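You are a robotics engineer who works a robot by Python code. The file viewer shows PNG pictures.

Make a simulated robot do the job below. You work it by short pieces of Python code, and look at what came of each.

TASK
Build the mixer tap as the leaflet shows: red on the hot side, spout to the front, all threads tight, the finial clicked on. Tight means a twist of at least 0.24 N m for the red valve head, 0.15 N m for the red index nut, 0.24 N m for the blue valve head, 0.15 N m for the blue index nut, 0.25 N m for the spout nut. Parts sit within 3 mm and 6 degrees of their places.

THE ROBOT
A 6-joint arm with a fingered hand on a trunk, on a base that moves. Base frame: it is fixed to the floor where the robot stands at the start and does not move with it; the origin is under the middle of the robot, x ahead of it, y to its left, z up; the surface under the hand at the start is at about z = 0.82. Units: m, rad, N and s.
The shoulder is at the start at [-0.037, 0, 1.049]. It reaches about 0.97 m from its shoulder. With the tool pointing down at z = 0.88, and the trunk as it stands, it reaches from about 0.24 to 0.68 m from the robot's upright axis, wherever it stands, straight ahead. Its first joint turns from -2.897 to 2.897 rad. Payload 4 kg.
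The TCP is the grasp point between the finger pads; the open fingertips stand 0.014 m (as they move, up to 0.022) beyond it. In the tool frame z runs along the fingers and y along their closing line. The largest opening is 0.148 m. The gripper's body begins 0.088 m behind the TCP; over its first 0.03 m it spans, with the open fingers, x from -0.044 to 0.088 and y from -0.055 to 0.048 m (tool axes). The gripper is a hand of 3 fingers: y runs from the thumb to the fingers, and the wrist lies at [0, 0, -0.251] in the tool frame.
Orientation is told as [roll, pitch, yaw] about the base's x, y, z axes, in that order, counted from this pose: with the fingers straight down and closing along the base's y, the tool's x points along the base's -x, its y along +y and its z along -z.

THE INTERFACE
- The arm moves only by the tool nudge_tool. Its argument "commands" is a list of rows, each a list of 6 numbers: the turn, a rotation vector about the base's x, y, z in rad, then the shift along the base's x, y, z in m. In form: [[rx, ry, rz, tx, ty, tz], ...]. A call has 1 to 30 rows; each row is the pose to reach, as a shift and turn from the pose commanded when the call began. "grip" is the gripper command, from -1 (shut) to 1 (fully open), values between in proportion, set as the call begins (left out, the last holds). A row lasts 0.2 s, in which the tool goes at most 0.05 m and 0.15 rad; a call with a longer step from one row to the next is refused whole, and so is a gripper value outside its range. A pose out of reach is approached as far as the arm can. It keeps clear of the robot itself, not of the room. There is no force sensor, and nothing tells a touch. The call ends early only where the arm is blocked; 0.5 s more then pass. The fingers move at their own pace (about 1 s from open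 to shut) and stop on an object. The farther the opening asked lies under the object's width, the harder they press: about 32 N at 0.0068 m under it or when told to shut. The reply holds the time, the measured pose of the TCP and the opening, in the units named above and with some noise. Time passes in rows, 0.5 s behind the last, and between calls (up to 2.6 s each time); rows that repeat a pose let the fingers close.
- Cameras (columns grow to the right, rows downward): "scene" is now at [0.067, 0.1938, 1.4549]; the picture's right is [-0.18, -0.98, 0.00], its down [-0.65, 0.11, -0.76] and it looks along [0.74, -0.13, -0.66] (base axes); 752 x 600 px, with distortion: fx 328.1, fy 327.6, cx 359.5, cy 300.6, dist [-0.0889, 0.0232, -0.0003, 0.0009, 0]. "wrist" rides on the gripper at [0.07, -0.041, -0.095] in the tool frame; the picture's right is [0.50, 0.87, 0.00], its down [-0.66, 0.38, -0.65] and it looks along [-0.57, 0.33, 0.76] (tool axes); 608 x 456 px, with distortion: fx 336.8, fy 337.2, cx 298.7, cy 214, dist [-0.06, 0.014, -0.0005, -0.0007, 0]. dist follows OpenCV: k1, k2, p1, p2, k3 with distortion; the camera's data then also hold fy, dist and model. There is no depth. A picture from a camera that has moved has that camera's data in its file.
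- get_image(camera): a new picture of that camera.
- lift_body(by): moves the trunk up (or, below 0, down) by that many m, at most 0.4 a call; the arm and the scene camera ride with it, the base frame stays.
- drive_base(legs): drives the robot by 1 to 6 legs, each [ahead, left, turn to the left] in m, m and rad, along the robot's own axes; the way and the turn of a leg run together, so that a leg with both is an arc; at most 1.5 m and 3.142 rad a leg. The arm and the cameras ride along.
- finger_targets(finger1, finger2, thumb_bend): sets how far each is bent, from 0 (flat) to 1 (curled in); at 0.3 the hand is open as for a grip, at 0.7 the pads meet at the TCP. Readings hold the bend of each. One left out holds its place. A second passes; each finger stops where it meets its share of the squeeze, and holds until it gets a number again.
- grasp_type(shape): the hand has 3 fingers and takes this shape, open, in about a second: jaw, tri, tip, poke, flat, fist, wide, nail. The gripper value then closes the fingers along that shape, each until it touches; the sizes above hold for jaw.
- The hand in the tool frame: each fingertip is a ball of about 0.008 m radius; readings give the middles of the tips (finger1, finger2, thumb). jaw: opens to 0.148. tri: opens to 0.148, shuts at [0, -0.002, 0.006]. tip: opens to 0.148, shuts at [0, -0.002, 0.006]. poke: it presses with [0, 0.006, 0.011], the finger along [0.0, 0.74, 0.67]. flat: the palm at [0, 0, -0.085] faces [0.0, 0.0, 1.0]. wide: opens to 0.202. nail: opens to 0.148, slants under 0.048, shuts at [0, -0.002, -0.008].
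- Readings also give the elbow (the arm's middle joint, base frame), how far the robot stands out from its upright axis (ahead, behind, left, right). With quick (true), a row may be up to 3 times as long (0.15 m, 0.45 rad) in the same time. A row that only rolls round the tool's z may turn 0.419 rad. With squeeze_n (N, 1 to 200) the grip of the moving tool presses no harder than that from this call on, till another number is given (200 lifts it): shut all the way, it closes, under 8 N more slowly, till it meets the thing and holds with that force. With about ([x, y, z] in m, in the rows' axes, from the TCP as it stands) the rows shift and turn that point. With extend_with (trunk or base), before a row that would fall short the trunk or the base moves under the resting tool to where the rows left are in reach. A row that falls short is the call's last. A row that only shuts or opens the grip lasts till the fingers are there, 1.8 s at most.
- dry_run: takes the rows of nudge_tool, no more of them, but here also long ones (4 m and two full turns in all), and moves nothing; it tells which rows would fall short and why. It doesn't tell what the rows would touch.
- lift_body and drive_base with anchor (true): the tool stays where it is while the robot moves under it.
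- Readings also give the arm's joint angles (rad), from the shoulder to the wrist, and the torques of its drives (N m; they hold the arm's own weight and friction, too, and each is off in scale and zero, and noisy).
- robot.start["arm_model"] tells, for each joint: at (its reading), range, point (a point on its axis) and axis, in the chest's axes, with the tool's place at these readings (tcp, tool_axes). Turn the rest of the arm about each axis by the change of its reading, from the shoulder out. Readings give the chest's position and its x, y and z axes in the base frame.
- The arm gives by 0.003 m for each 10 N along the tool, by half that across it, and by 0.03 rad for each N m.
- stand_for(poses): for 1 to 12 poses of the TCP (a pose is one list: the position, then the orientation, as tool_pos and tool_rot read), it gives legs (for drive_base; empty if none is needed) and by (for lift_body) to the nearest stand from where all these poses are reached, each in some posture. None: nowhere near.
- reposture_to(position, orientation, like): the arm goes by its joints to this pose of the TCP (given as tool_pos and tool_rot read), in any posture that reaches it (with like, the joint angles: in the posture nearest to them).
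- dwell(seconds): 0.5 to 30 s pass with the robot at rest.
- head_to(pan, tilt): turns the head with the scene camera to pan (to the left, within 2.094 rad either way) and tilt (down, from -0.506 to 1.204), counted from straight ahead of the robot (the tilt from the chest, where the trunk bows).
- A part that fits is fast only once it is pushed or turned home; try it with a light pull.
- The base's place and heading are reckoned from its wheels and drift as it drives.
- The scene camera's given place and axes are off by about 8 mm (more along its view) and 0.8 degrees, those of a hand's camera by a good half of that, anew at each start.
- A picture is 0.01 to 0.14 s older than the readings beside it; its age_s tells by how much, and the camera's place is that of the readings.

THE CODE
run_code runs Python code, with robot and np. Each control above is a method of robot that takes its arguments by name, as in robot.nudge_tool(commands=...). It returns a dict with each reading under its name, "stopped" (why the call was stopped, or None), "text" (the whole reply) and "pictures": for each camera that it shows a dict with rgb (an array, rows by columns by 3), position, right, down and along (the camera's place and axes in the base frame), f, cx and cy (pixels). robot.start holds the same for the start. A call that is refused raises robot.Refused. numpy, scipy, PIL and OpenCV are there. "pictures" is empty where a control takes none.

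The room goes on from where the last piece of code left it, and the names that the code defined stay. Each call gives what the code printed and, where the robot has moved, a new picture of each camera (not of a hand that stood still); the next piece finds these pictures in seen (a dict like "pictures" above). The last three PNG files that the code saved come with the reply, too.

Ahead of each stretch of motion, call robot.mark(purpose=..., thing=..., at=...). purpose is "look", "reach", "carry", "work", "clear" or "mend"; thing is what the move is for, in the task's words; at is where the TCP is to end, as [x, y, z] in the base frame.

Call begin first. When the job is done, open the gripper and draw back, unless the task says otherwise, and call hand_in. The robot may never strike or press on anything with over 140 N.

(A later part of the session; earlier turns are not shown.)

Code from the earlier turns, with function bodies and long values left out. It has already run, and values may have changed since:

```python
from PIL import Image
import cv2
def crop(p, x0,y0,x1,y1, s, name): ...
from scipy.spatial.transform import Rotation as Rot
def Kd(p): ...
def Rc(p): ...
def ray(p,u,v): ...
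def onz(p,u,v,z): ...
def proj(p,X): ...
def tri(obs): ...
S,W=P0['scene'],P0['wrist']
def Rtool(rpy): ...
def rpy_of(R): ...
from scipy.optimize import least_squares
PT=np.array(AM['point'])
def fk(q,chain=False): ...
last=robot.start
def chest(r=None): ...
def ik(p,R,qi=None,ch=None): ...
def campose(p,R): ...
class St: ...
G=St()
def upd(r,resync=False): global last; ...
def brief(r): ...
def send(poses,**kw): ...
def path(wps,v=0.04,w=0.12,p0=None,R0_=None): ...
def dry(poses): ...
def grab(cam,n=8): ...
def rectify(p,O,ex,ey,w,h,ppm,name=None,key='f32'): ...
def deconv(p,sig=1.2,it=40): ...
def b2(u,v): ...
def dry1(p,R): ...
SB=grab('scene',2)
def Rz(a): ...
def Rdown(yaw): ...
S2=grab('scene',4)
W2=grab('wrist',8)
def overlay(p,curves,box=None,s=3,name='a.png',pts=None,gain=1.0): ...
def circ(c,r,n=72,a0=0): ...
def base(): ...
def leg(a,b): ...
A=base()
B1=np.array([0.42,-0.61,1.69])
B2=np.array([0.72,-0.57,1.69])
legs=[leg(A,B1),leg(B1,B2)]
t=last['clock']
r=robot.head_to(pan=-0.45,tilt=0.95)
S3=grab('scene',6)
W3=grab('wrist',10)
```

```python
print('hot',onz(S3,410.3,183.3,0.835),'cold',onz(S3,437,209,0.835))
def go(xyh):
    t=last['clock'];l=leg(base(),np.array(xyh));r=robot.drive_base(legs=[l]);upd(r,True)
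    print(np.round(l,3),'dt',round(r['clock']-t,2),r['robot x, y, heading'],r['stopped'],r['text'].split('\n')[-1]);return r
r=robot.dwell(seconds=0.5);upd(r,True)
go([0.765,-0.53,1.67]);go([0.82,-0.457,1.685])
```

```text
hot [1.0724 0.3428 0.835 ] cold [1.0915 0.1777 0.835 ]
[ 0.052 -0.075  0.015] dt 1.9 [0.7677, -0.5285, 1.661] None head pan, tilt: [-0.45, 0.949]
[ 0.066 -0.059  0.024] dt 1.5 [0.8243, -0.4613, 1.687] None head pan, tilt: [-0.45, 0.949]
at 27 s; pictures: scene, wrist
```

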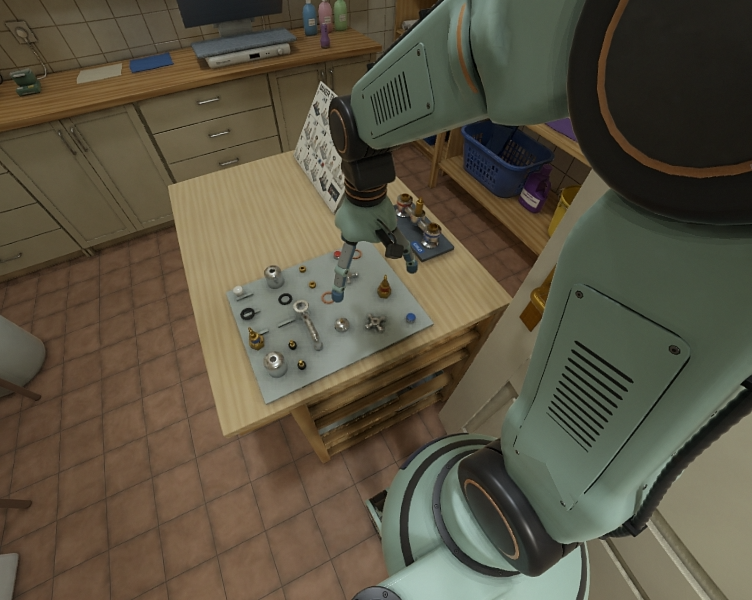

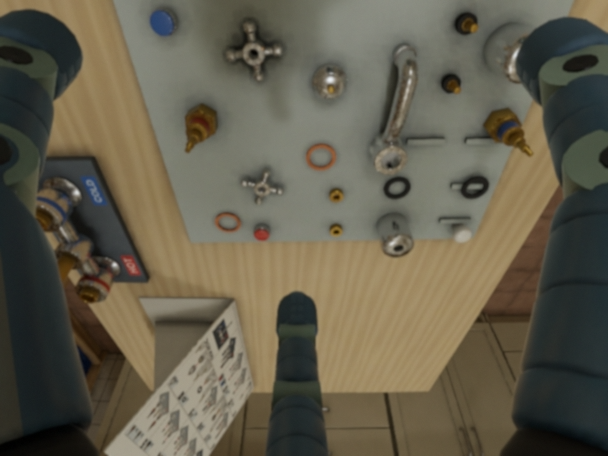

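```python
W4=grab('wrist',8);S4=grab('scene',4)
print('NR',onz(S4,223,434,.82),'FR',onz(S4,512,301,.82),'door',onz(S4,438,417,0.0))
t=last['clock']
r=robot.dwell(seconds=0.5);upd(r,True);print(r['clock']-t)
go([0.87,-0.408,1.69])
S5=grab('scene',4)
```

```text
NR [ 0.4158 -0.1878  0.82  ] FR [ 1.2171 -0.0878  0.82  ] door [ 1.1341 -0.1511  0.    ]
0.5
[ 0.047 -0.051  0.003] dt 1.5 [0.8663, -0.406, 1.687] None head pan, tilt: [-0.45, 0.949]
at 29 s; pictures: scene, wrist
```

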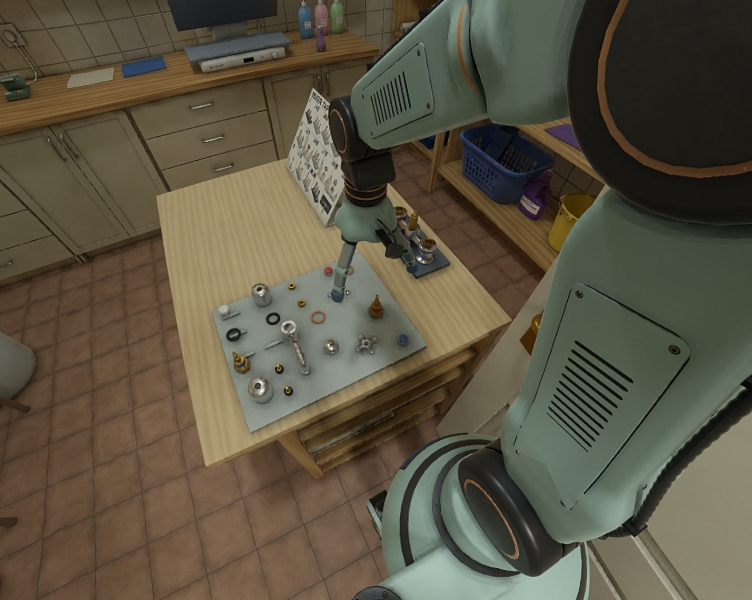

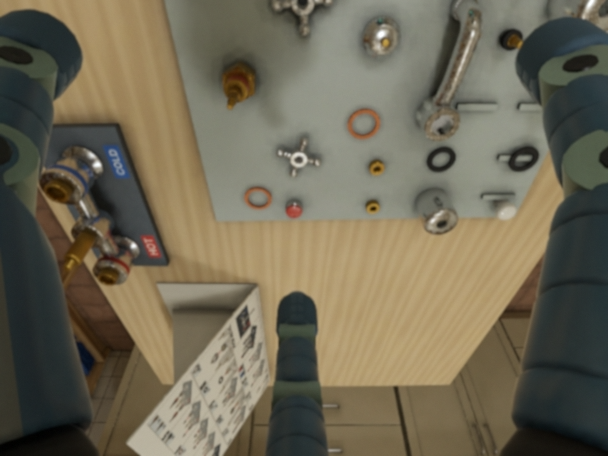

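```python
W5=grab('wrist',8)
b=base();Rb=Rz(b[2])
def rob(X): return Rb.T@(np.array(X)-[b[0],b[1],0])
for n,(u,v,z) in dict(NR=(205,465,.82),FR=(512,319,.82),leg=(320,477,0),door=(439,433,0),door2=(612,590,0.0),knee=(367,503,.43),knee2=(384,490,.43)).items():
    print(n,onz(S5,u,v,z),rob(onz(S5,u,v,z)))
overlay(S5,[circ([b[0],b[1],0.0],0.26),circ([b[0],b[1],0.0],0.15)],(250,300,620,600),3,'a.png',gain=1.3)
for z,rr in [(0.75,0.2),(0.6,0.2),(0.45,0.22),(0.3,0.22),(0.3,0.15)]:
    X=np.array([b[0],b[1],z])+Rb@[rr,0,0];print(z,rr,dry1(X,Rdown(b[2])))
```

```text
NR [ 0.4157 -0.1875  0.82  ] [0.2693 0.4222 0.82  ]
FR [ 1.2266 -0.085   0.82  ] [ 0.277  -0.3951  0.82  ]
leg [ 0.5853 -0.1647  0.    ] [0.2723 0.2511 0.    ]
door [ 1.15   -0.1653  0.    ] [ 0.2062 -0.3097  0.    ]
door2 [ 1.508  -0.9152 -0.    ] [-0.5802 -0.5783 -0.    ]
knee [ 0.7274 -0.3416  0.43  ] [0.0801 0.1305 0.43  ]
knee2 [ 0.7882 -0.3252  0.43  ] [0.0893 0.0682 0.43  ]
0.75 0.2 would fall short: row 1 (row 1: joint 3 at its end (1 is at the shoulder); short by 0.139 m and 0.175 rad; no clear posture reaches the last pose from here; it does with the base 0.0 m ahead and 0.1 to the left; it does with the tool turned by [-0.157, -0.209, 0.0] rad about the base axes; with extend_with the robot looks for a place from which the rows are in reach)
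0.6 0.2 every row is in reach
0.45 0.22 every row is in reach
0.3 0.22 would fall short: row 1 (row 1: joint 2 at its end (1 is at the shoulder); short by 0.045 m and 0.035 rad; the last pose is in reach with the trunk moved by -0.05 m; with extend_with the robot looks for a place from which the rows are in reach)
0.3 0.15 would fall short: row 1 (row 1: joint 2 at its end (1 is at the shoulder); short by 0.064 m and 0.052 rad; no clear posture reaches the last pose from here; it does with the base -0.071 m ahead and 0.071 to the left and the trunk moved by -0.15; with extend_with the robot looks for a place from which the rows are in reach)
at 29 s; pictures: scene, wrist, a.png
```

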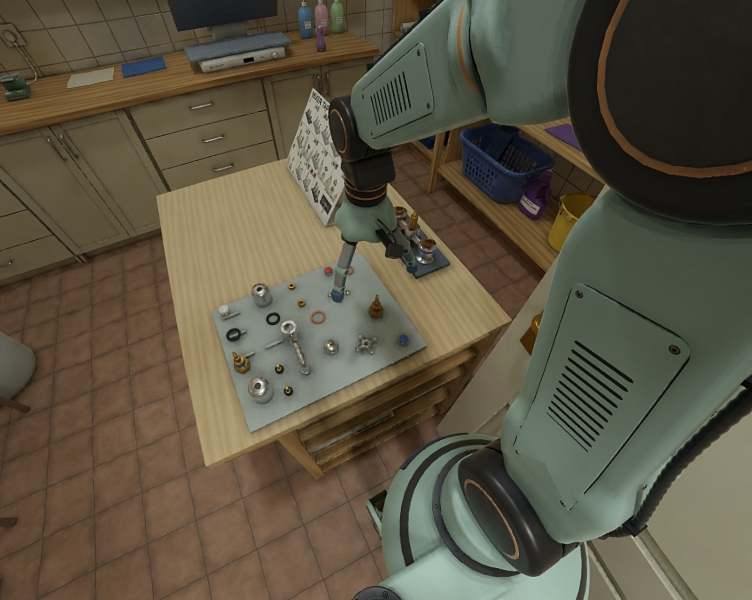

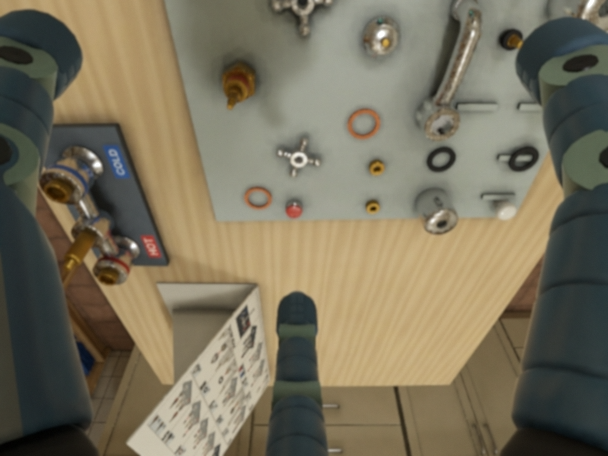

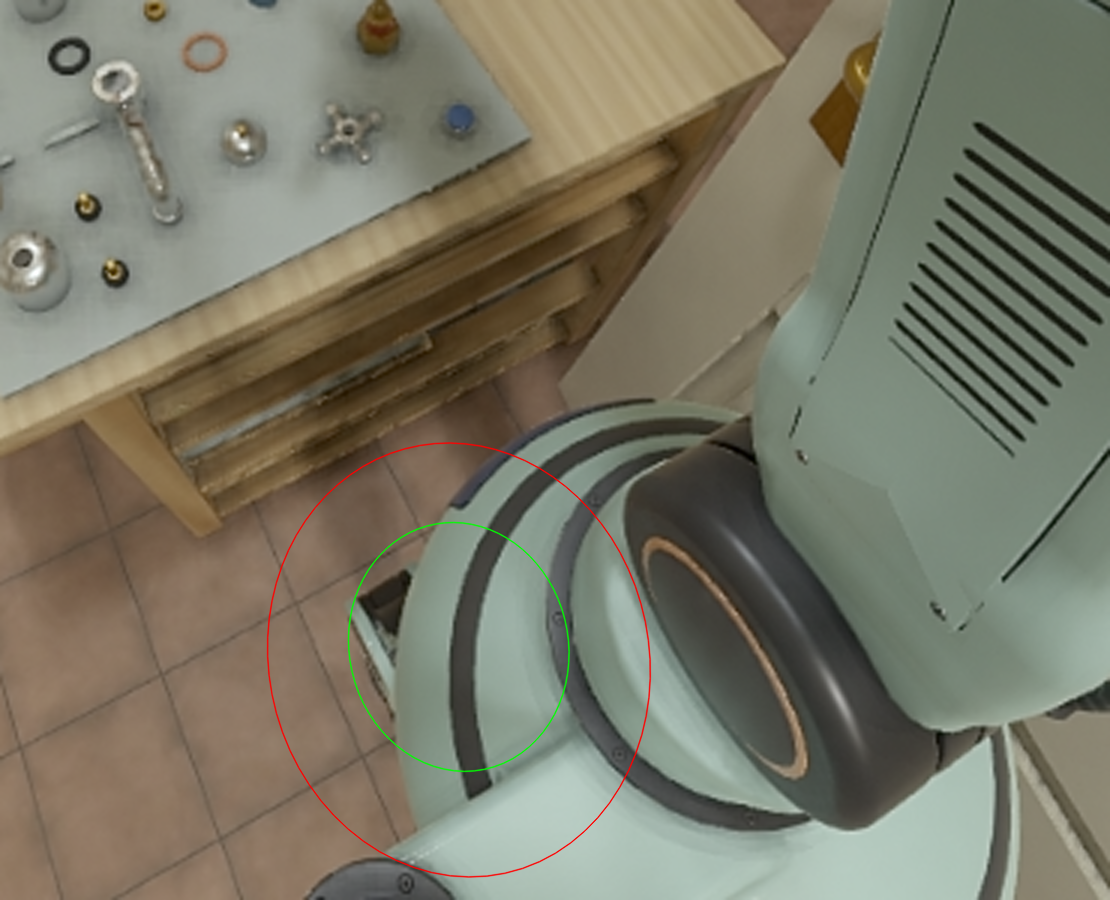

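```python
t=last['clock'];r=robot.drive_base(legs=[[0.035,-0.02,0]]);upd(r,True);print(r['clock']-t,r['stopped'],r['robot x, y, heading'],r['text'].split('\n')[-1])
if not r['stopped'] and 'cut short' not in r['text']:
    t=last['clock'];r=robot.drive_base(legs=[[0.052,-0.003,0]]);upd(r,True);print(r['clock']-t,r['stopped'],r['text'])
```

```text
2.599999999999998 stopped in leg 1: the robot was blocked (the scanner: something stands in the base's way); the commanded pose is now the measured one [0.8705, -0.3974, 1.692] stopped in leg 1: the robot was blocked (the scanner: something stands in the base's way); the commanded pose is now the measured one
at 32 s; pictures: scene, wrist
```

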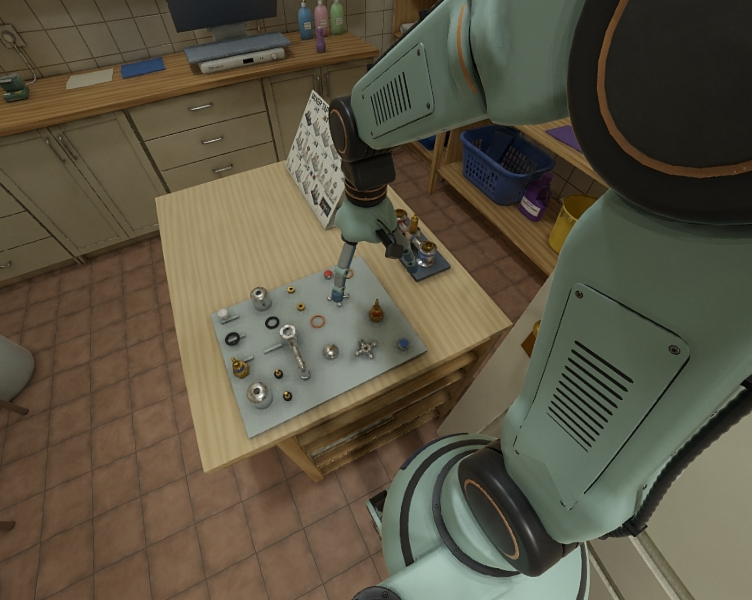

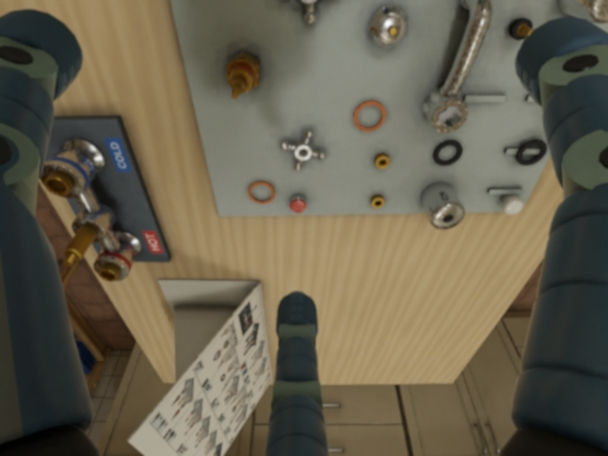

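```python
print(last['text'])
ds=[robot.get_image(camera='wrist') for i in range(10)]
print(ds[0].keys(), ds[0]['text'])
print(np.array([np.r_[d['pictures']['wrist']['position'],d['pictures']['wrist']['along']] for d in ds]))
W6=grab('wrist',10);S6=grab('scene',6)
crop(deconv(W6,1.1,25),30,100,210,300,5,'a.png')
crop(S6,380,195,460,290,10,'b.png')
```

```text
clock: 31.7
tool_pos: [0.8228, 0.0003, 1.116]
tool_rot: [-0.003, 0.0, 1.169]
width: 0.148
shape: jaw
bend: [0.3, 0.3, 0.3]
fingertips: [[0.0713, 0.041, 0.0058], [-0.0717, 0.0417, 0.0052], [0.0004, -0.082, 0.0062]]
joint angles: [-0.002, 0.098, 0.0, 2.011, -0.003, 0.965, -1.047]
joint torques: [0.14, -12.45, 0.39, -6.49, -0.07, -0.06, -0.07]
elbow: [0.8619, -0.3045, 1.5319]
trunk travel left (down, up): [-0.317, 0.0]
robot x, y, heading: [0.8705, -0.3974, 1.692]
stands out: [0.49, 0.26, 0.354, 0.26]
chest position: [0.8754, -0.4309, 1.1704]
chest axes: [[-0.1177, 0.9908, -0.0674], [-0.993, -0.118, 0.0], [-0.008, 0.067, 0.9977]]
head pan, tilt: [-0.45, 0.949]
stopped in leg 1: the robot was blocked (the scanner: something stands in the base's way); the commanded pose is now the measured one
dict_keys(['stopped', 'text', 'taken', 'pictures']) taken
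[[ 0.833  -0.0802  1.2109 -0.077   0.6489 -0.757 ]
 [ 0.833  -0.0802  1.2109 -0.077   0.6489 -0.757 ]
 [ 0.833  -0.0802  1.2109 -0.077   0.6489 -0.757 ]
 [ 0.833  -0.0802  1.2109 -0.077   0.6489 -0.757 ]
 [ 0.833  -0.0802  1.2109 -0.077   0.6489 -0.757 ]
 [ 0.833  -0.0802  1.2109 -0.077   0.6489 -0.757 ]
 [ 0.833  -0.0802  1.2109 -0.077   0.6489 -0.757 ]
 [ 0.833  -0.0802  1.2109 -0.077   0.6489 -0.757 ]
 [ 0.833  -0.0802  1.2109 -0.077   0.6489 -0.757 ]
 [ 0.833  -0.0802  1.2109 -0.077   0.6489 -0.757 ]]
at 32 s; pictures: a.png, b.png
```

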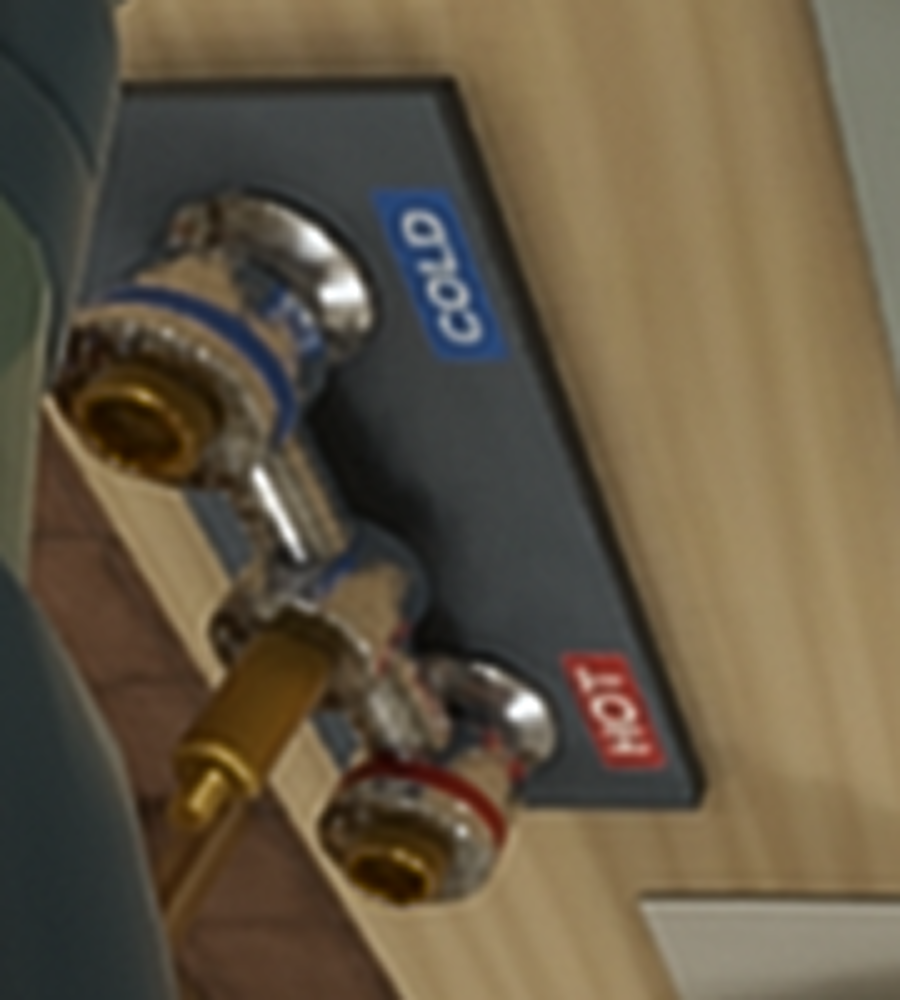

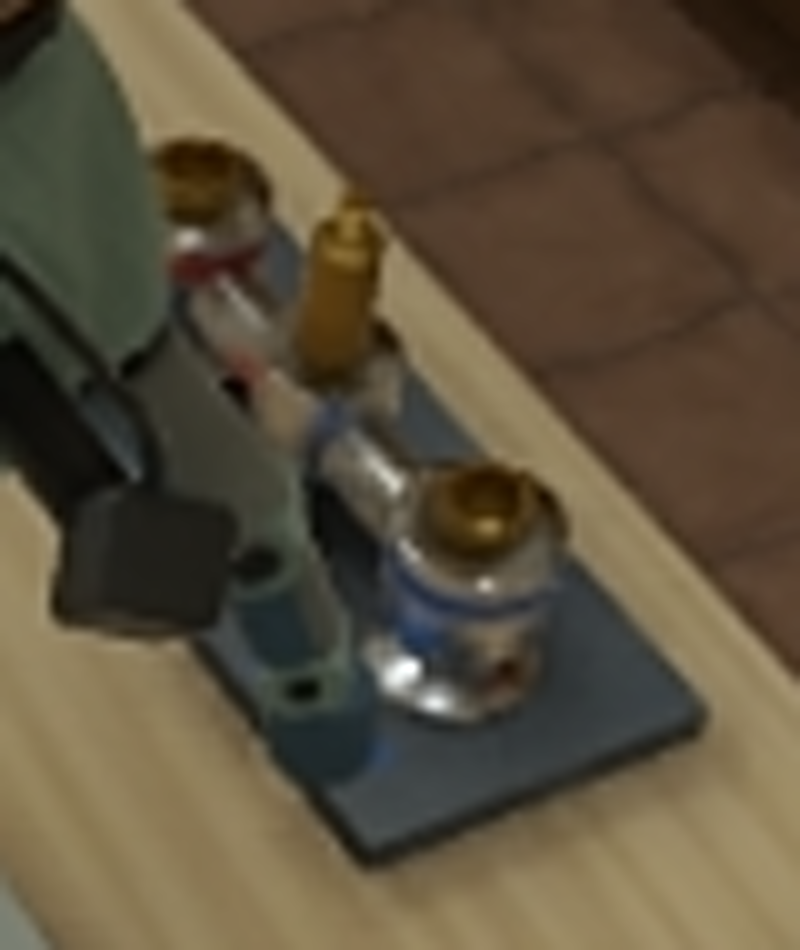

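```python
def un(x0,y0,s): return lambda u,v:(x0+(u+0.5)/s-0.5,y0+(v+0.5)/s-0.5)
a=un(30,100,5);bb=un(380,195,10)
for n,(w,s) in dict(cold=((135,427),(487,497)),hot=((385,872),(195,165)),post=((192,815),(354,200)),plate=((455,75),(368,868))).items():
    print(n,tri([(W6,*a(*w)),(S6,*bb(*s))]))
cp,cR=chest();print('shoulder',cp+cR@PT[1])
p_,R_=fk(last['joint angles']);print(cp+cR@p_,rpy_of(cR@R_))
Rt=Rtool(last['tool_rot']);print(Rt.T@Rc(W6),Rt.T@(W6['position']-np.array(last['tool_pos'])))
```

```text
cold (array([1.0889, 0.1805, 0.9009]), [array([-0.6,  2.6]), array([0.1, 1.1])])
hot (array([1.0811, 0.3627, 0.8827]), [array([0.9, 0.6]), array([0.5, 0.2])])
post (array([1.0882, 0.277 , 0.934 ]), [array([0.5, 0.7]), array([0.3, 0.2])])
plate (array([1.023 , 0.1081, 0.8474]), [array([-3.3,  1. ]), array([-1.1,  0.9])])
shoulder [ 0.8719 -0.4012  1.1684]
[0.8238 0.001  1.1152] [-0.002  -0.0013  1.1689]
[[ 0.5    -0.6545 -0.5671]
 [ 0.8659  0.3784  0.3269]
 [ 0.0006 -0.6545  0.756 ]] [ 0.0701 -0.0412 -0.0948]
at 32 s; pictures: none, as the robot has not moved
```

```python
VIEWS=[]
def view(tag,n=6):
    d=grab('wrist',n);d['tag']=tag
    M=Rc(d);d['Rt']=M@CAMR0.T;d['pt']=d['position']-d['Rt']@CAMP0
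    d['q']=np.array(last['joint angles']);d['chest']=chest();d['tp']=np.array(last['tool_pos']);d['tr']=Rtool(last['tool_rot']);d['cmd']=(G.p.copy(),G.R.copy());d['width']=last['width'];d['tips']=np.array(last['fingertips']);d['shape']=last['shape']
    VIEWS.append(d);return d
z_=np.array([-0.5669,0.3273,0.7559]);x_=np.array([0.5,0.8660,0.]);z_/=np.linalg.norm(z_);x_-=z_*(x_@z_);x_/=np.linalg.norm(x_)
CAMR0=np.c_[x_,np.cross(z_,x_),z_];CAMP0=np.array([0.0703,-0.0406,-0.0948])
v0=view('stand')
robot.mark(purpose='reach',thing='tap body',at=[1.088,0.18,0.885])
r=send(path([([0.98,0.10,1.07],Rdown(0.55))]));print(brief(r));v1=view('tap1')
r=send(path([([1.088,0.178,1.0],Rdown(0.12))]));print(brief(r));v2=view('tap2')
for v in (v0,v1,v2): print(v['pt'],rpy_of(v['Rt']),v['tp'],rpy_of(v['tr']))
crop(deconv(v1,1.1,25),100,40,420,330,3,'a.png')
```

```text
p [0.9809 0.0972 1.0682] rpy [-0.002  0.002  0.549] w 0.1480 q [ 0.34  0.42  0.    1.7   0.03  0.97 -0.78] stop None t 33.5
p [1.0892 0.1777 0.9976] rpy [0.002 0.006 0.119] w 0.1480 q [ 0.48  0.77  0.    1.27  0.04  1.03 -0.51] stop None t 34.7
[0.8234 0.0003 1.116 ] [-0.0036 -0.0002  1.169 ] [0.8228 0.0003 1.116 ] [-0.003  0.     1.169]
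[0.9822 0.0982 1.0688] [-0.0024  0.0022  0.5488] [0.9809 0.0972 1.0682] [-0.002  0.002  0.549]
[1.0913 0.1786 0.9976] [0.0012 0.0045 0.1197] [1.0892 0.1777 0.9976] [0.002 0.006 0.119]
at 35 s; pictures: scene, wrist, a.png
```

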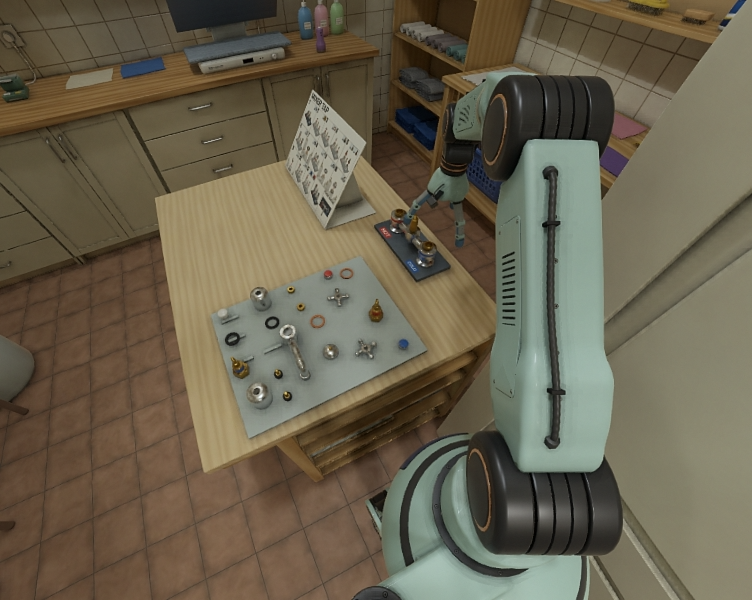

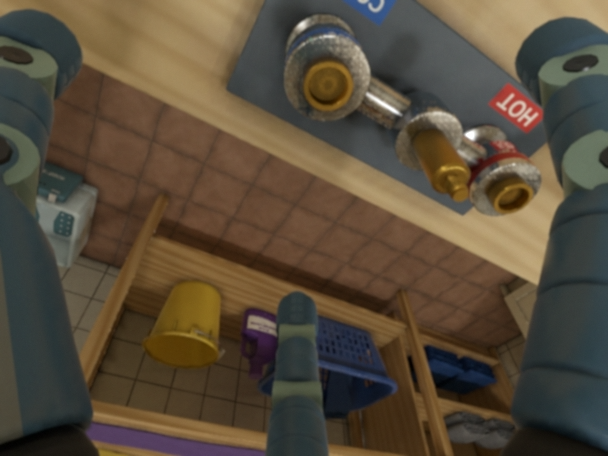

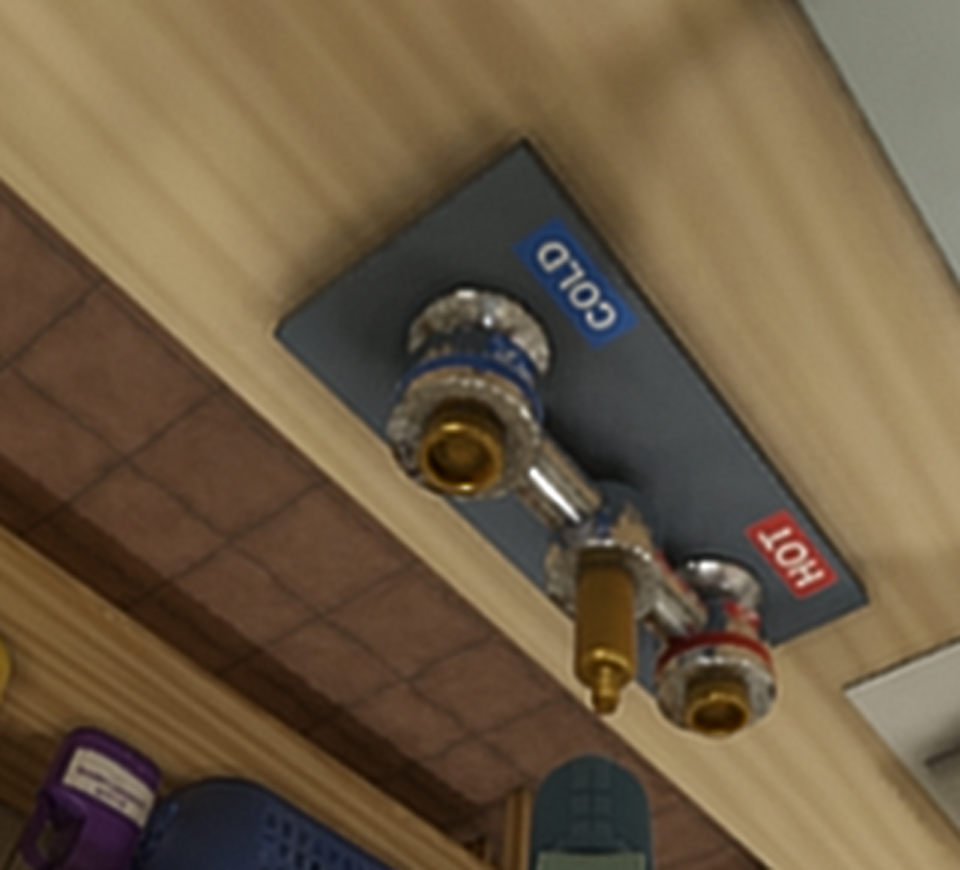

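```python
def gray(p): return cv2.cvtColor(np.asarray(p.get('f32',p['rgb']),np.float32),cv2.COLOR_RGB2GRAY)
def shift(pa,pb,box):
    x0,y0,x1,y1=box;A=gray(pa)[y0:y1,x0:x1];B=gray(pb)[y0:y1,x0:x1]
    M=np.eye(2,3,dtype=np.float32)
    try: cc,M=cv2.findTransformECC(A,B,M,cv2.MOTION_TRANSLATION,(3,100,1e-6),None,3)
    except cv2.error: return None
    return M[:,2]
print('cmd',G.p)
for i in range(5):
    r=robot.dwell(seconds=0.5);upd(r);v=view('rest',2)
    cp,cR=chest();p_,R_=fk(last['joint angles'])
    print(r['clock'],v['tp'],v['pt'],rpy_of(v['Rt']),'fk',cp+cR@p_,'chest',cp,'img',shift(v2,v,(260,10,400,130)),shift(v2,v,(140,270,240,380)))
```

```text
cmd [1.088 0.178 1.   ]
35.2 [1.0888 0.1775 0.9979] [1.0899 0.1773 0.9984] [0.0026 0.0032 0.1205] fk [1.0889 0.1785 0.9979] chest [ 0.8753 -0.4309  1.1704] img [-0.3768  0.1981] [-0.6941 -1.6353]
35.7 [1.089  0.1776 0.9977] [1.0902 0.1775 0.9982] [0.0025 0.0033 0.1207] fk [1.0889 0.1783 0.9972] chest [ 0.8753 -0.4309  1.1704] img [-0.3435 -0.094 ] [-0.8184 -1.696 ]
36.2 [1.089  0.1776 0.9977] [1.0902 0.1775 0.9982] [0.0025 0.0033 0.1207] fk [1.089  0.1783 0.9972] chest [ 0.8754 -0.4309  1.1704] img [-0.2885 -0.0832] [-0.8137 -1.6549]
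36.7 [1.089  0.1776 0.9977] [1.0902 0.1775 0.9983] [0.0025 0.0033 0.1207] fk [1.089  0.1783 0.9972] chest [ 0.8754 -0.4309  1.1704] img [-0.3106 -0.0944] [-0.7999 -1.6633]
37.2 [1.089  0.1776 0.9977] [1.0902 0.1775 0.9982] [0.0025 0.0033 0.1207] fk [1.089  0.1783 0.9972] chest [ 0.8754 -0.4309  1.1704] img [-0.2902 -0.0688] [-0.8155 -1.6618]
at 37 s; pictures: scene, wrist
```

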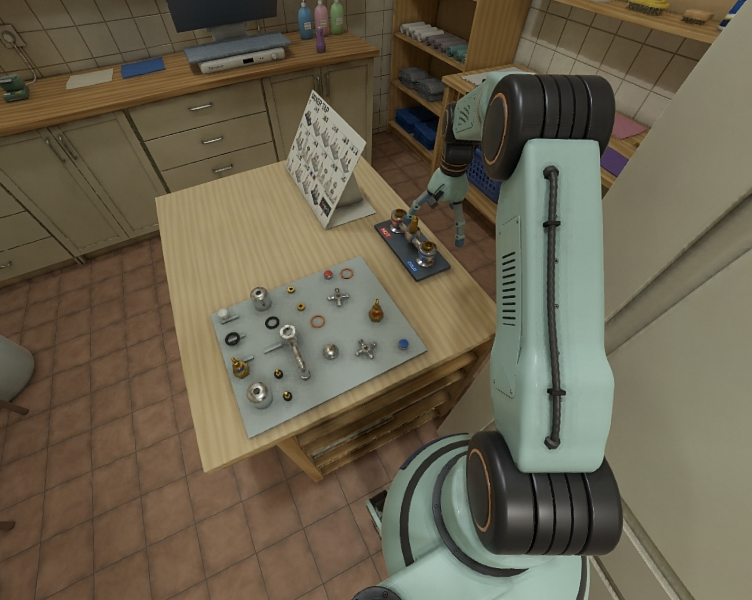

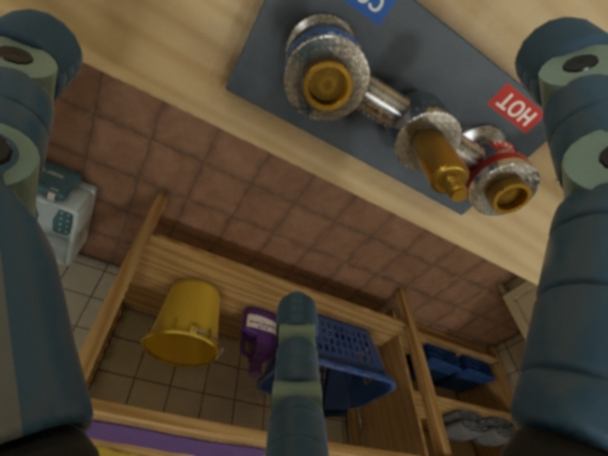

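```python
del VIEWS[3:]
v2=view('tap2',10);del VIEWS[2]
crop(deconv(v2,1.1,25),260,0,560,230,5,'a.png')
a0=un(30,100,5);a1=un(100,40,3)
for n,(w0,w1,w2) in dict(cold=((135,427),(462,457),(327.5,85)),hot=((385,872),(718,712),(512,196.5)),pl1=((455,85),(523,145),None),pl2=(None,(277,332),(228,89)),pl3=((697,797),(864,598),None)).items():
    obs=[]
    if w0: obs.append((v0,*a0(*w0)))
    if w1: obs.append((v1,*a1(*w1)))
    if w2: obs.append((v2,*w2))
    print(n,tri(obs))
```

```text
cold (array([1.0731, 0.1747, 0.9104]), [array([6.9, 4.8]), array([-0.7,  0.5]), array([-14.7,   0.6])])
hot (array([1.0458, 0.3037, 0.9313]), [array([1.1, 3.6]), array([-1.4,  0.6]), array([-6.1, -5.7])])
pl1 (array([1.0253, 0.1195, 0.832 ]), [array([2.1, 2.1]), array([-3. , -1.2])])
pl2 (array([1.1419, 0.1418, 0.824 ]), [array([ 3.2, -0.3]), array([-4.,  2.])])
pl3 (array([0.9903, 0.348 , 0.856 ]), [array([0.4, 1.8]), array([-1.5, -1.8])])
at 37 s; pictures: a.png
```

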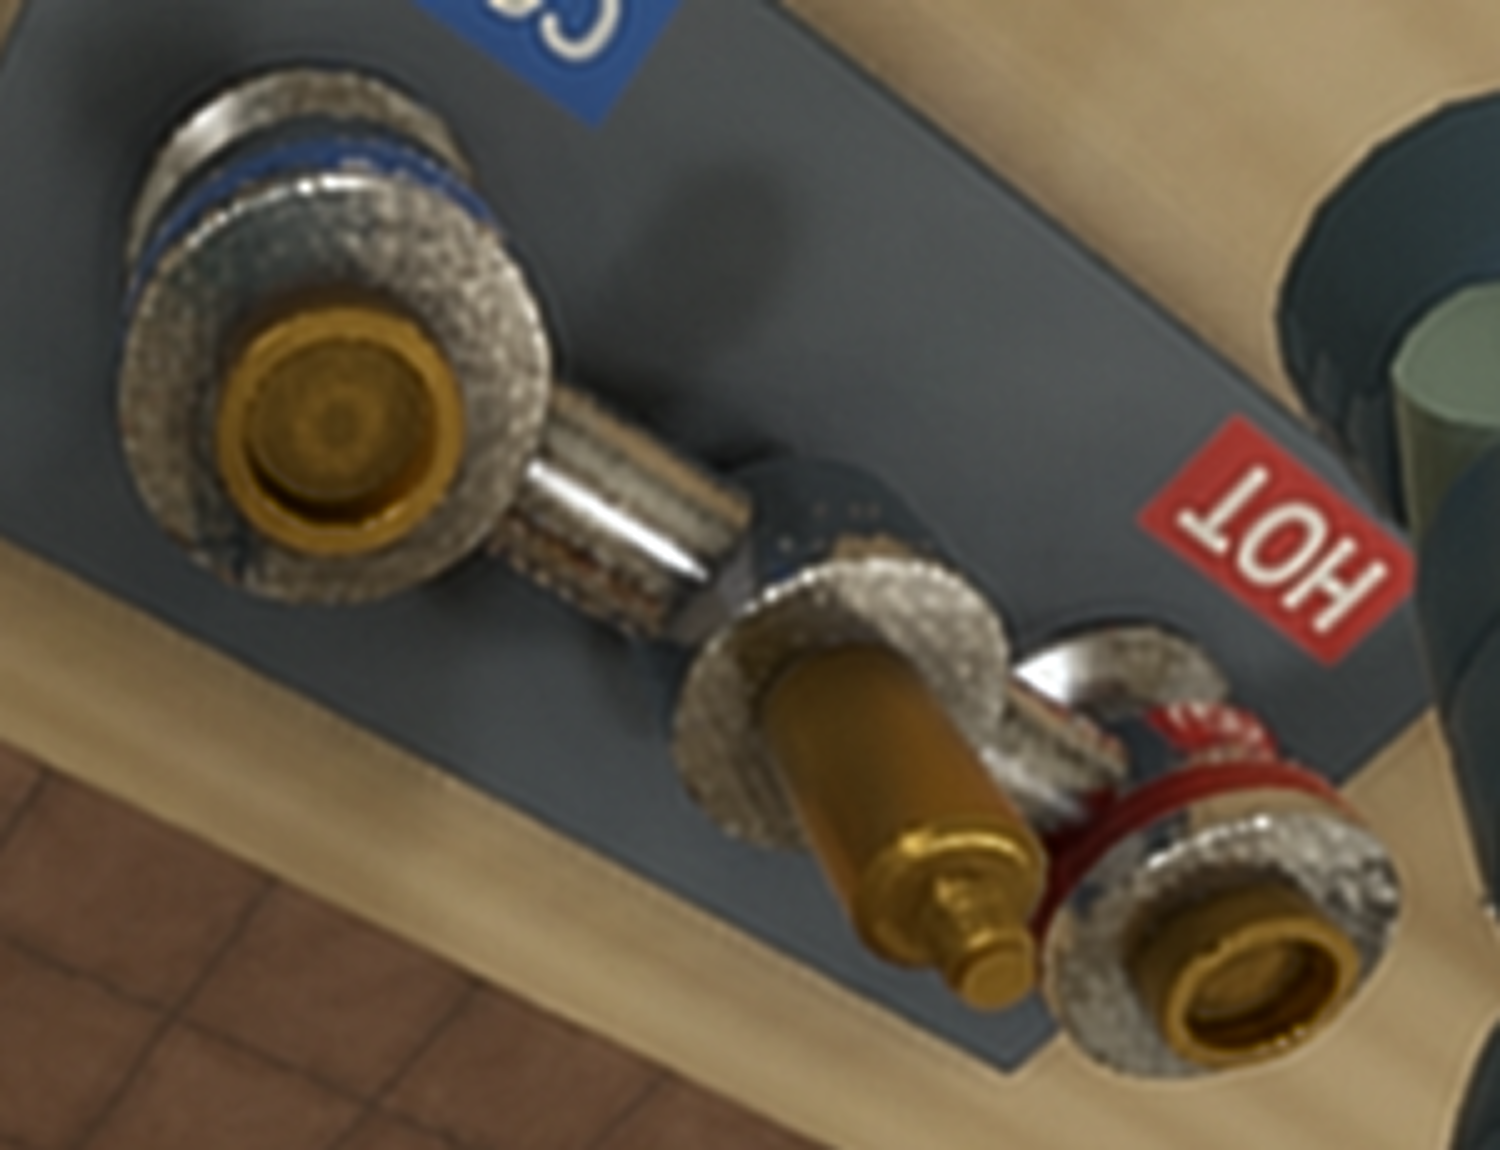

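```python
def fingermask(v):
    m=np.ones((456,608),np.uint8)
    cv2.fillPoly(m,[np.array([[0,0],[60,0],[90,50],[60,110],[45,210],[75,320],[100,456],[0,456]]),np.array([[608,0],[530,5],[508,60],[545,150],[540,230],[505,400],[505,456],[608,456]]),np.array([[272,285],[322,285],[335,456],[260,456]])],0)
    return m
FM=fingermask(v0)
def rect_c(p,X,h,ppm):
    O=np.array(X)+[-h,h,0]
    im=rectify(p,O,np.array([1.,0,0]),np.array([0,-1.,0]),2*h,2*h,ppm)
    return im,O
def match(ref,Xr,v,Xv,h=0.02,sr=0.02,ppm=2000):
    A,_=rect_c(ref,Xr,h,ppm);B,O=rect_c(v,Xv,h+sr,ppm)
    A=cv2.GaussianBlur(A,(0,0),1.5).astype(np.float32);B=cv2.GaussianBlur(B,(0,0),1.5).astype(np.float32)
    c=cv2.matchTemplate(B,A,cv2.TM_CCOEFF_NORMED);j,i=np.unravel_index(c.argmax(),c.shape)
    if not(0<i<c.shape[1]-1 and 0<j<c.shape[0]-1): return None,0
    di=0.5*(c[j,i-1]-c[j,i+1])/(c[j,i-1]-2*c[j,i]+c[j,i+1]);dj=0.5*(c[j-1,i]-c[j+1,i])/(c[j-1,i]-2*c[j,i]+c[j+1,i])
    X=O+[(i+di)/ppm+h,-((j+dj)/ppm+h),0]
    return X,c.max()
ims=[rectify(v,np.array([0.9,0.48,0.834]),np.array([1.,0,0]),np.array([0,-1.,0]),0.3,0.42,1500) for v in (v0,v1,v2)]
Image.fromarray(np.hstack(ims)).save('a.png')
ims=[rectify(v,np.array([1.1,1.2,0.0]),np.array([1.,0,0]),np.array([0,-1.,0]),1.0,1.2,450) for v in (v0,v1,v2)]
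Image.fromarray(np.hstack(ims)).save('b.png')
```

```text
at 37 s; pictures: a.png, b.png
```

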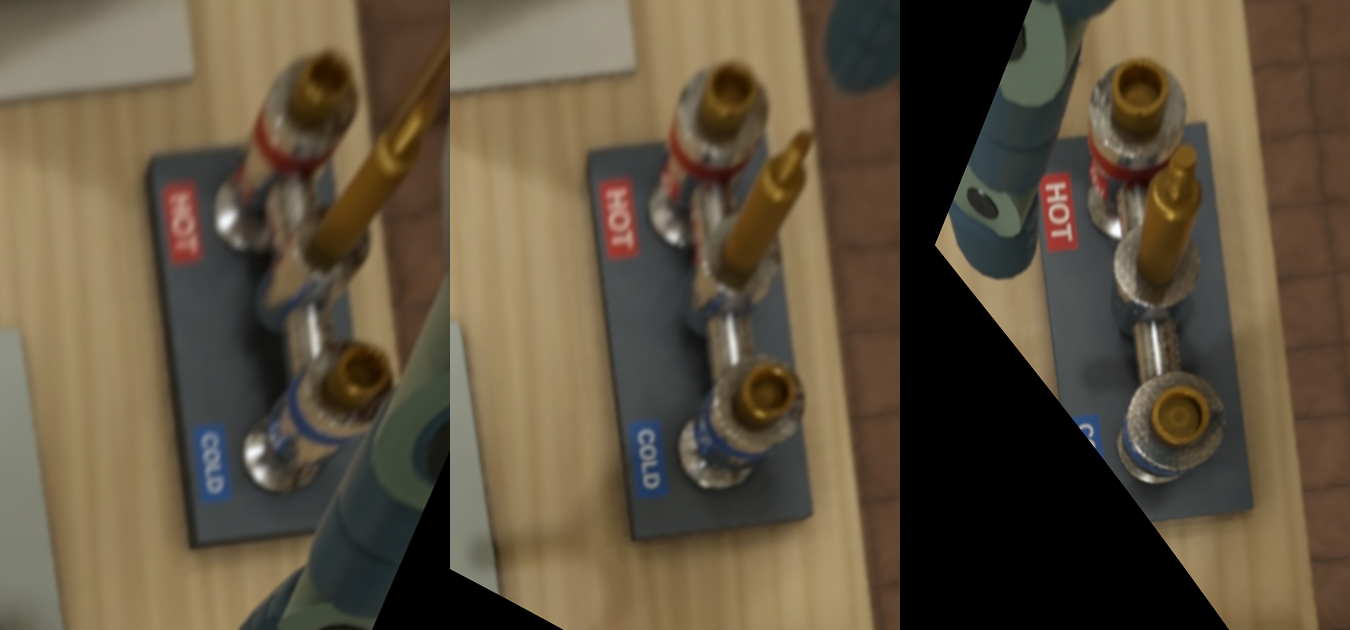

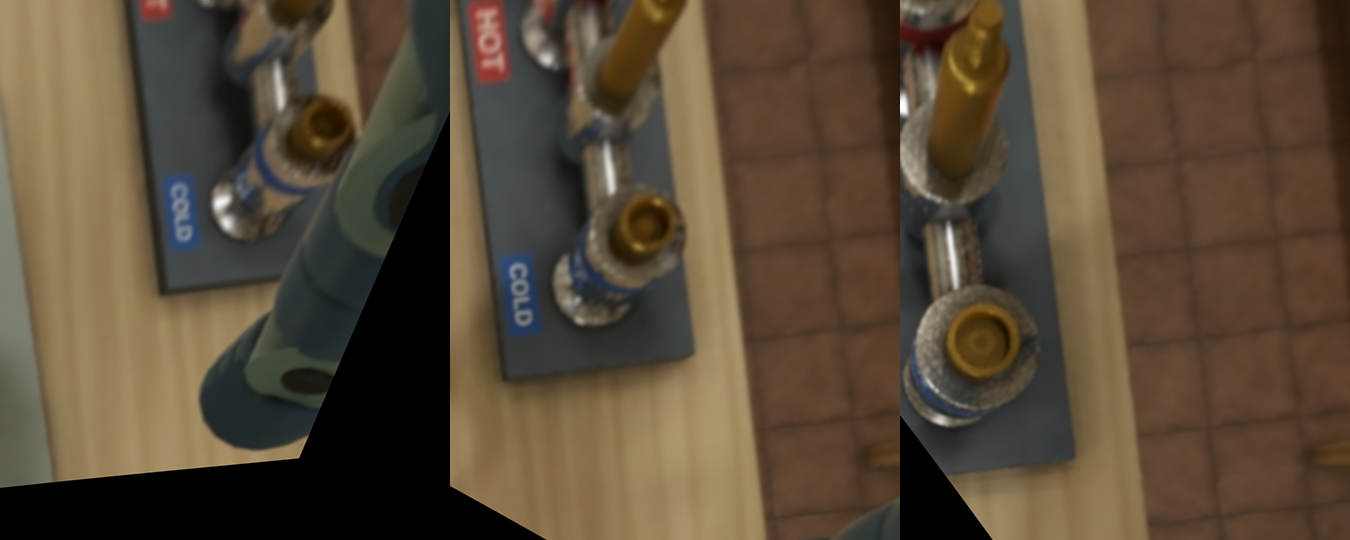

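```python
def addtool(d):
    M=Rc(d);d['Rt']=M@CAMR0.T;d['pt']=d['position']-d['Rt']@CAMP0;return d
for d,t in [(W2,'W2'),(W3,'W3'),(W4,'W4'),(W5,'W5')]: addtool(d)['tag']=t
OBS=[] # (view,name,u,v)
def r2w(v,i,j,O=np.array([0.9,0.48,0.834]),ppm=1500): return O+[i/ppm,-j/ppm,0]
def addmatch(name,ref,Xr,others,h=0.02,sr=0.02,ppm=2000,thr=0.7):
    OBS.append((ref,name,*proj(ref,Xr)[0]))
    for v,Xv in others:
        X,c=match(ref,Xr,v,Xr if Xv is None else Xv,h,sr,ppm)
        print(name,v['tag'],None if X is None else np.round((X-Xr)*1000,1),round(float(c),2))
        if X is not None and c>thr: OBS.append((v,name,*proj(v,X)[0]))
addmatch('HOT',v1,r2w(v1,168,219),[(v0,None),(v2,None),(W5,None),(W4,None)],h=0.022)
addmatch('COLD',v1,r2w(v1,197,458),[(v0,None),(W5,None),(W4,None)],h=0.025)
addmatch('plA',v1,r2w(v1,361,516),[(v2,None)],h=0.015)
addmatch('plB',v1,r2w(v1,185,538),[(v0,None),(W5,None),(W4,None)],h=0.015)
for n,(u,v) in dict(cold=(462,457),hot=(718,712)).items():
    X=onz(v1,*a1(u,v),0.905);addmatch(n,v1,X,[(v0,None),(v2,None)],h=0.013,thr=0.6)
X=onz(v1,*a1(846,688),0.82);addmatch('leaf',v1,X,[(v0,None),(W5,None),(W4,None)],h=0.02)
for k,(i,j) in enumerate([(290,150),(300,240),(365,230),(310,330),(380,325),(325,420),(350,60)]):
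    X=np.array([1.1+i/450,1.2-j/450,0]);addmatch('fl%d'%k,v1,X,[(v2,None)],h=0.09,sr=0.06,ppm=400,thr=0.6)
def mat_feats(ref):
    return {n:onz(ref,u,v,z) for n,(u,v,z) in dict(cu1=(262,191,.825),cu2=(370,115,.825),bk1=(447,152,.826),seat1=(382,160,.83),seat2=(377,200,.83),matFL=(220,216,.823),cross=(304,153,.835),rnut=(298,205,.835)).items()}
for n,X in mat_feats(v0).items():
    addmatch(n,v0,X,[(W5,None),(W4,None),(W3,None)],h=0.02,sr=0.03)
```

```text
HOT stand [ 8.7 -3.2  0. ] 0.9
HOT tap2 [-7.   4.7  0. ] 0.85
HOT W5 [10.3 -2.4  0. ] 0.9
HOT W4 [11.2 -4.5  0. ] 0.86
COLD stand [ 8.6 -3.2  0. ] 0.83
COLD W5 [ 9.8 -2.3  0. ] 0.82
COLD W4 [11.2 -4.3  0. ] 0.76
plA tap2 [-4.7  5.9  0. ] 0.98
plB stand [ 6.1 -4.4  0. ] 0.96
plB W5 [ 7.1 -3.8  0. ] 0.96
plB W4 [ 7.3 -7.2  0. ] 0.96
cold stand [ 7.1 -3.5  0. ] 0.79
cold tap2 [-5.6  5.5  0. ] 0.78
hot stand [ 7.8 -4.   0. ] 0.95
hot tap2 [-5.9  6.2  0. ] 0.92
leaf stand [ 9.  -2.8  0. ] 0.99
leaf W5 [10.9 -1.6  0. ] 0.99
leaf W4 [11.  -4.5  0. ] 0.98
fl0 tap2 None 0.0
fl1 tap2 None 0.0
fl2 tap2 [-8.4  3.4  0. ] 0.99
fl3 tap2 [-11.9  -2.1   0. ] 0.59
fl4 tap2 [-8.9  3.6  0. ] 0.99
fl5 tap2 [-17.   -0.2   0. ] 0.52
fl6 tap2 [-8.4  3.3  0. ] 0.98
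cu1 W5 [1.2 1.2 0. ] 0.98
cu1 W4 [ 2.9 -0.5  0. ] 0.98
cu1 W3 [2.  0.6 0. ] 0.94
cu2 W5 [1.1 1.6 0. ] 0.99
cu2 W4 [ 3.5 -0.5  0. ] 0.97
cu2 W3 [2.5 0.8 0. ] 0.86
bk1 W5 [1.2 1.8 0. ] 0.99
bk1 W4 [ 3.4 -0.8  0. ] 0.99
bk1 W3 [1.9 0.7 0. ] 0.97
seat1 W5 [1.2 1.5 0. ] 0.99
seat1 W4 [ 3.3 -0.6  0. ] 0.97
seat1 W3 [1.1 0.7 0. ] 0.88
seat2 W5 [1.3 1.6 0. ] 0.99
seat2 W4 [ 3.3 -0.9  0. ] 0.98
seat2 W3 [1.8 0.9 0. ] 0.87
matFL W5 [1.5 1.4 0. ] 0.99
matFL W4 [ 2.6 -0.7  0. ] 0.98
matFL W3 [ 0.3 -0.   0. ] 0.9
cross W5 [1.1 1.4 0. ] 0.98
cross W4 [ 2.9 -1.   0. ] 0.78
cross W3 [ 1.8 -0.   0. ] 0.43
rnut W5 [1.2 1.6 0. ] 0.98
rnut W4 [ 2.7 -0.2  0. ] 0.96
rnut W3 [1.1 2.7 0. ] 0.86
at 37 s; pictures: none, as the robot has not moved
```

```python
def camof(v,he,dv=None):
    Rt,pt=v['Rt'],v['pt']
    if dv is not None:
        Rt=Rot.from_rotvec(dv[3:]).as_matrix()@Rt;pt=pt+dv[:3]
    M=Rt@CAMR0@Rot.from_rotvec(he[3:6]).as_matrix()
    d={k:v[k] for k in v if k not in('position','right','down','along')}
    d['position']=pt+Rt@(CAMP0+he[:3]);d['right'],d['down'],d['along']=M.T
    if len(he)>6: d['f']=v['f']*(1+he[6]);d['fy']=v['fy']*(1+he[6])
    return d
def ba(OBS,sp=0.0005,sr=0.002,loose=(),she=(0.01,0.02),verbose=True,zprior={}):
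    views=[];names=[]
    for v,n,_,_ in OBS:
        if not any(v is x for x in views): views.append(v)
        if n not in names: names.append(n)
    names=[n for n in names if sum(o[1]==n for o in OBS)>=2]
    ob=[o for o in OBS if o[1] in names]
    X0=np.array([tri([(v,u,w) for v,m,u,w in ob if m==n])[0] for n in names])
    per=[(np.array([names.index(o[1]) for o in ob if o[0] is v],int),np.array([o[2:] for o in ob if o[0] is v])) for v in views]
    nv=len(views)
    def f(x):
        he=x[:6];dv=x[6:6+6*nv].reshape(nv,6);X=x[6+6*nv:].reshape(-1,3);res=[he[:3]/she[0],he[3:]/she[1]]
        for k,v in enumerate(views):
            s=np.array([.005,.005,sp,sr,sr,.01]) if v['tag'] in loose else np.array([sp]*3+[sr]*3)
            res.append(dv[k]/s)
        for n,(z,s) in zprior.items(): res.append([(X[names.index(n),2]-z)/s])
        for k,v in enumerate(views):
            if len(per[k][0]): res.append(((proj(camof(v,he,dv[k]),X[per[k][0]])-per[k][1])/0.5).ravel())
        return np.concatenate(res)
    s=least_squares(f,np.r_[np.zeros(6+6*nv),X0.ravel()],loss='soft_l1',f_scale=2,x_scale=0.001)
    cov=np.linalg.inv(s.jac.T@s.jac)
    he=s.x[:6];dv=s.x[6:6+6*nv].reshape(nv,6);X=s.x[6+6*nv:].reshape(-1,3)
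    if verbose:
        print('cost',s.cost,'n',len(s.fun)-len(s.x),'he',he*1000,'sd',np.sqrt(np.diag(cov))[:6]*1000)
        for k,v in enumerate(views): print(v['tag'],np.round(dv[k]*1000,1),'rms',np.round(np.sqrt(np.mean((proj(camof(v,he,dv[k]),X[per[k][0]])-per[k][1])**2)),2))
    return he,dict(zip(names,X)),{v['tag']:dv[k] for k,v in enumerate(views)}
OBS=[o for o in OBS if o[1] not in('fl0','fl1','fl3','fl5')]
he,XX,DV=ba(OBS,loose=('W3','W4','W5'))
for n in XX: print(n,XX[n])
tips=np.array(last['fingertips'])
for h in (np.zeros(6),he):
    c=camof(v2,h);print(proj(c,v2['pt']+tips@v2['Rt'].T), proj(c,v2['pt']))
```

```text
cost 4.212586659530406 n 70 he [ -9.8795   5.7299  -0.2281  -2.2256   8.6304 -11.6991] sd [4.0824 3.9824 9.9982 5.2673 8.9917 8.9223]
tap1 [-0.2  0.1  0.   0.3  0.5  0.4] rms 0.13
stand [ 0.1 -0.   0.   0.1 -0.5 -0.2] rms 0.09
tap2 [ 0.1 -0.1 -0.1  0.1 -0.1  0. ] rms 0.1
W5 [-0.3 -1.2  0.  -0.2  0.1  1.8] rms 0.06
W4 [-1.3  0.8  0.1  0.4 -0.1 -1.1] rms 0.07
W3 [ 2.9  0.2 -0.1 -0.4 -0.1 -2.5] rms 0.17
HOT [1.0123 0.3415 0.839 ]
COLD [1.0344 0.1854 0.8371]
plA [1.1467 0.1506 0.8318]
plB [1.029  0.1351 0.8286]
cold [1.0783 0.1906 0.9052]
hot [1.056  0.3456 0.9071]
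leaf [1.0234 0.4563 0.8258]
fl2 [1.8596 0.6812 0.0615]
fl4 [1.9059 0.4869 0.0471]
fl6 [1.7981 1.0104 0.0935]
cu1 [0.8458 0.2205 0.8335]
cu2 [0.7262 0.0898 0.8333]
bk1 [0.6136 0.1241 0.8335]
seat1 [0.6949 0.1464 0.8366]
seat2 [0.6832 0.2102 0.8381]
matFL [0.9062 0.2806 0.8288]
cross [0.797  0.148  0.8405]
rnut [0.7931 0.2311 0.8434]
[[525.5963  99.9862]
 [299.1719 321.2601]
 [ 72.6655  98.8798]] [[298.7143 212.1371]]
[[539.0214  64.8934]
 [295.1566 308.2917]
 [ 54.3667  56.3309]] [[296.0637 186.0548]]
at 37 s; pictures: none, as the robot has not moved
```

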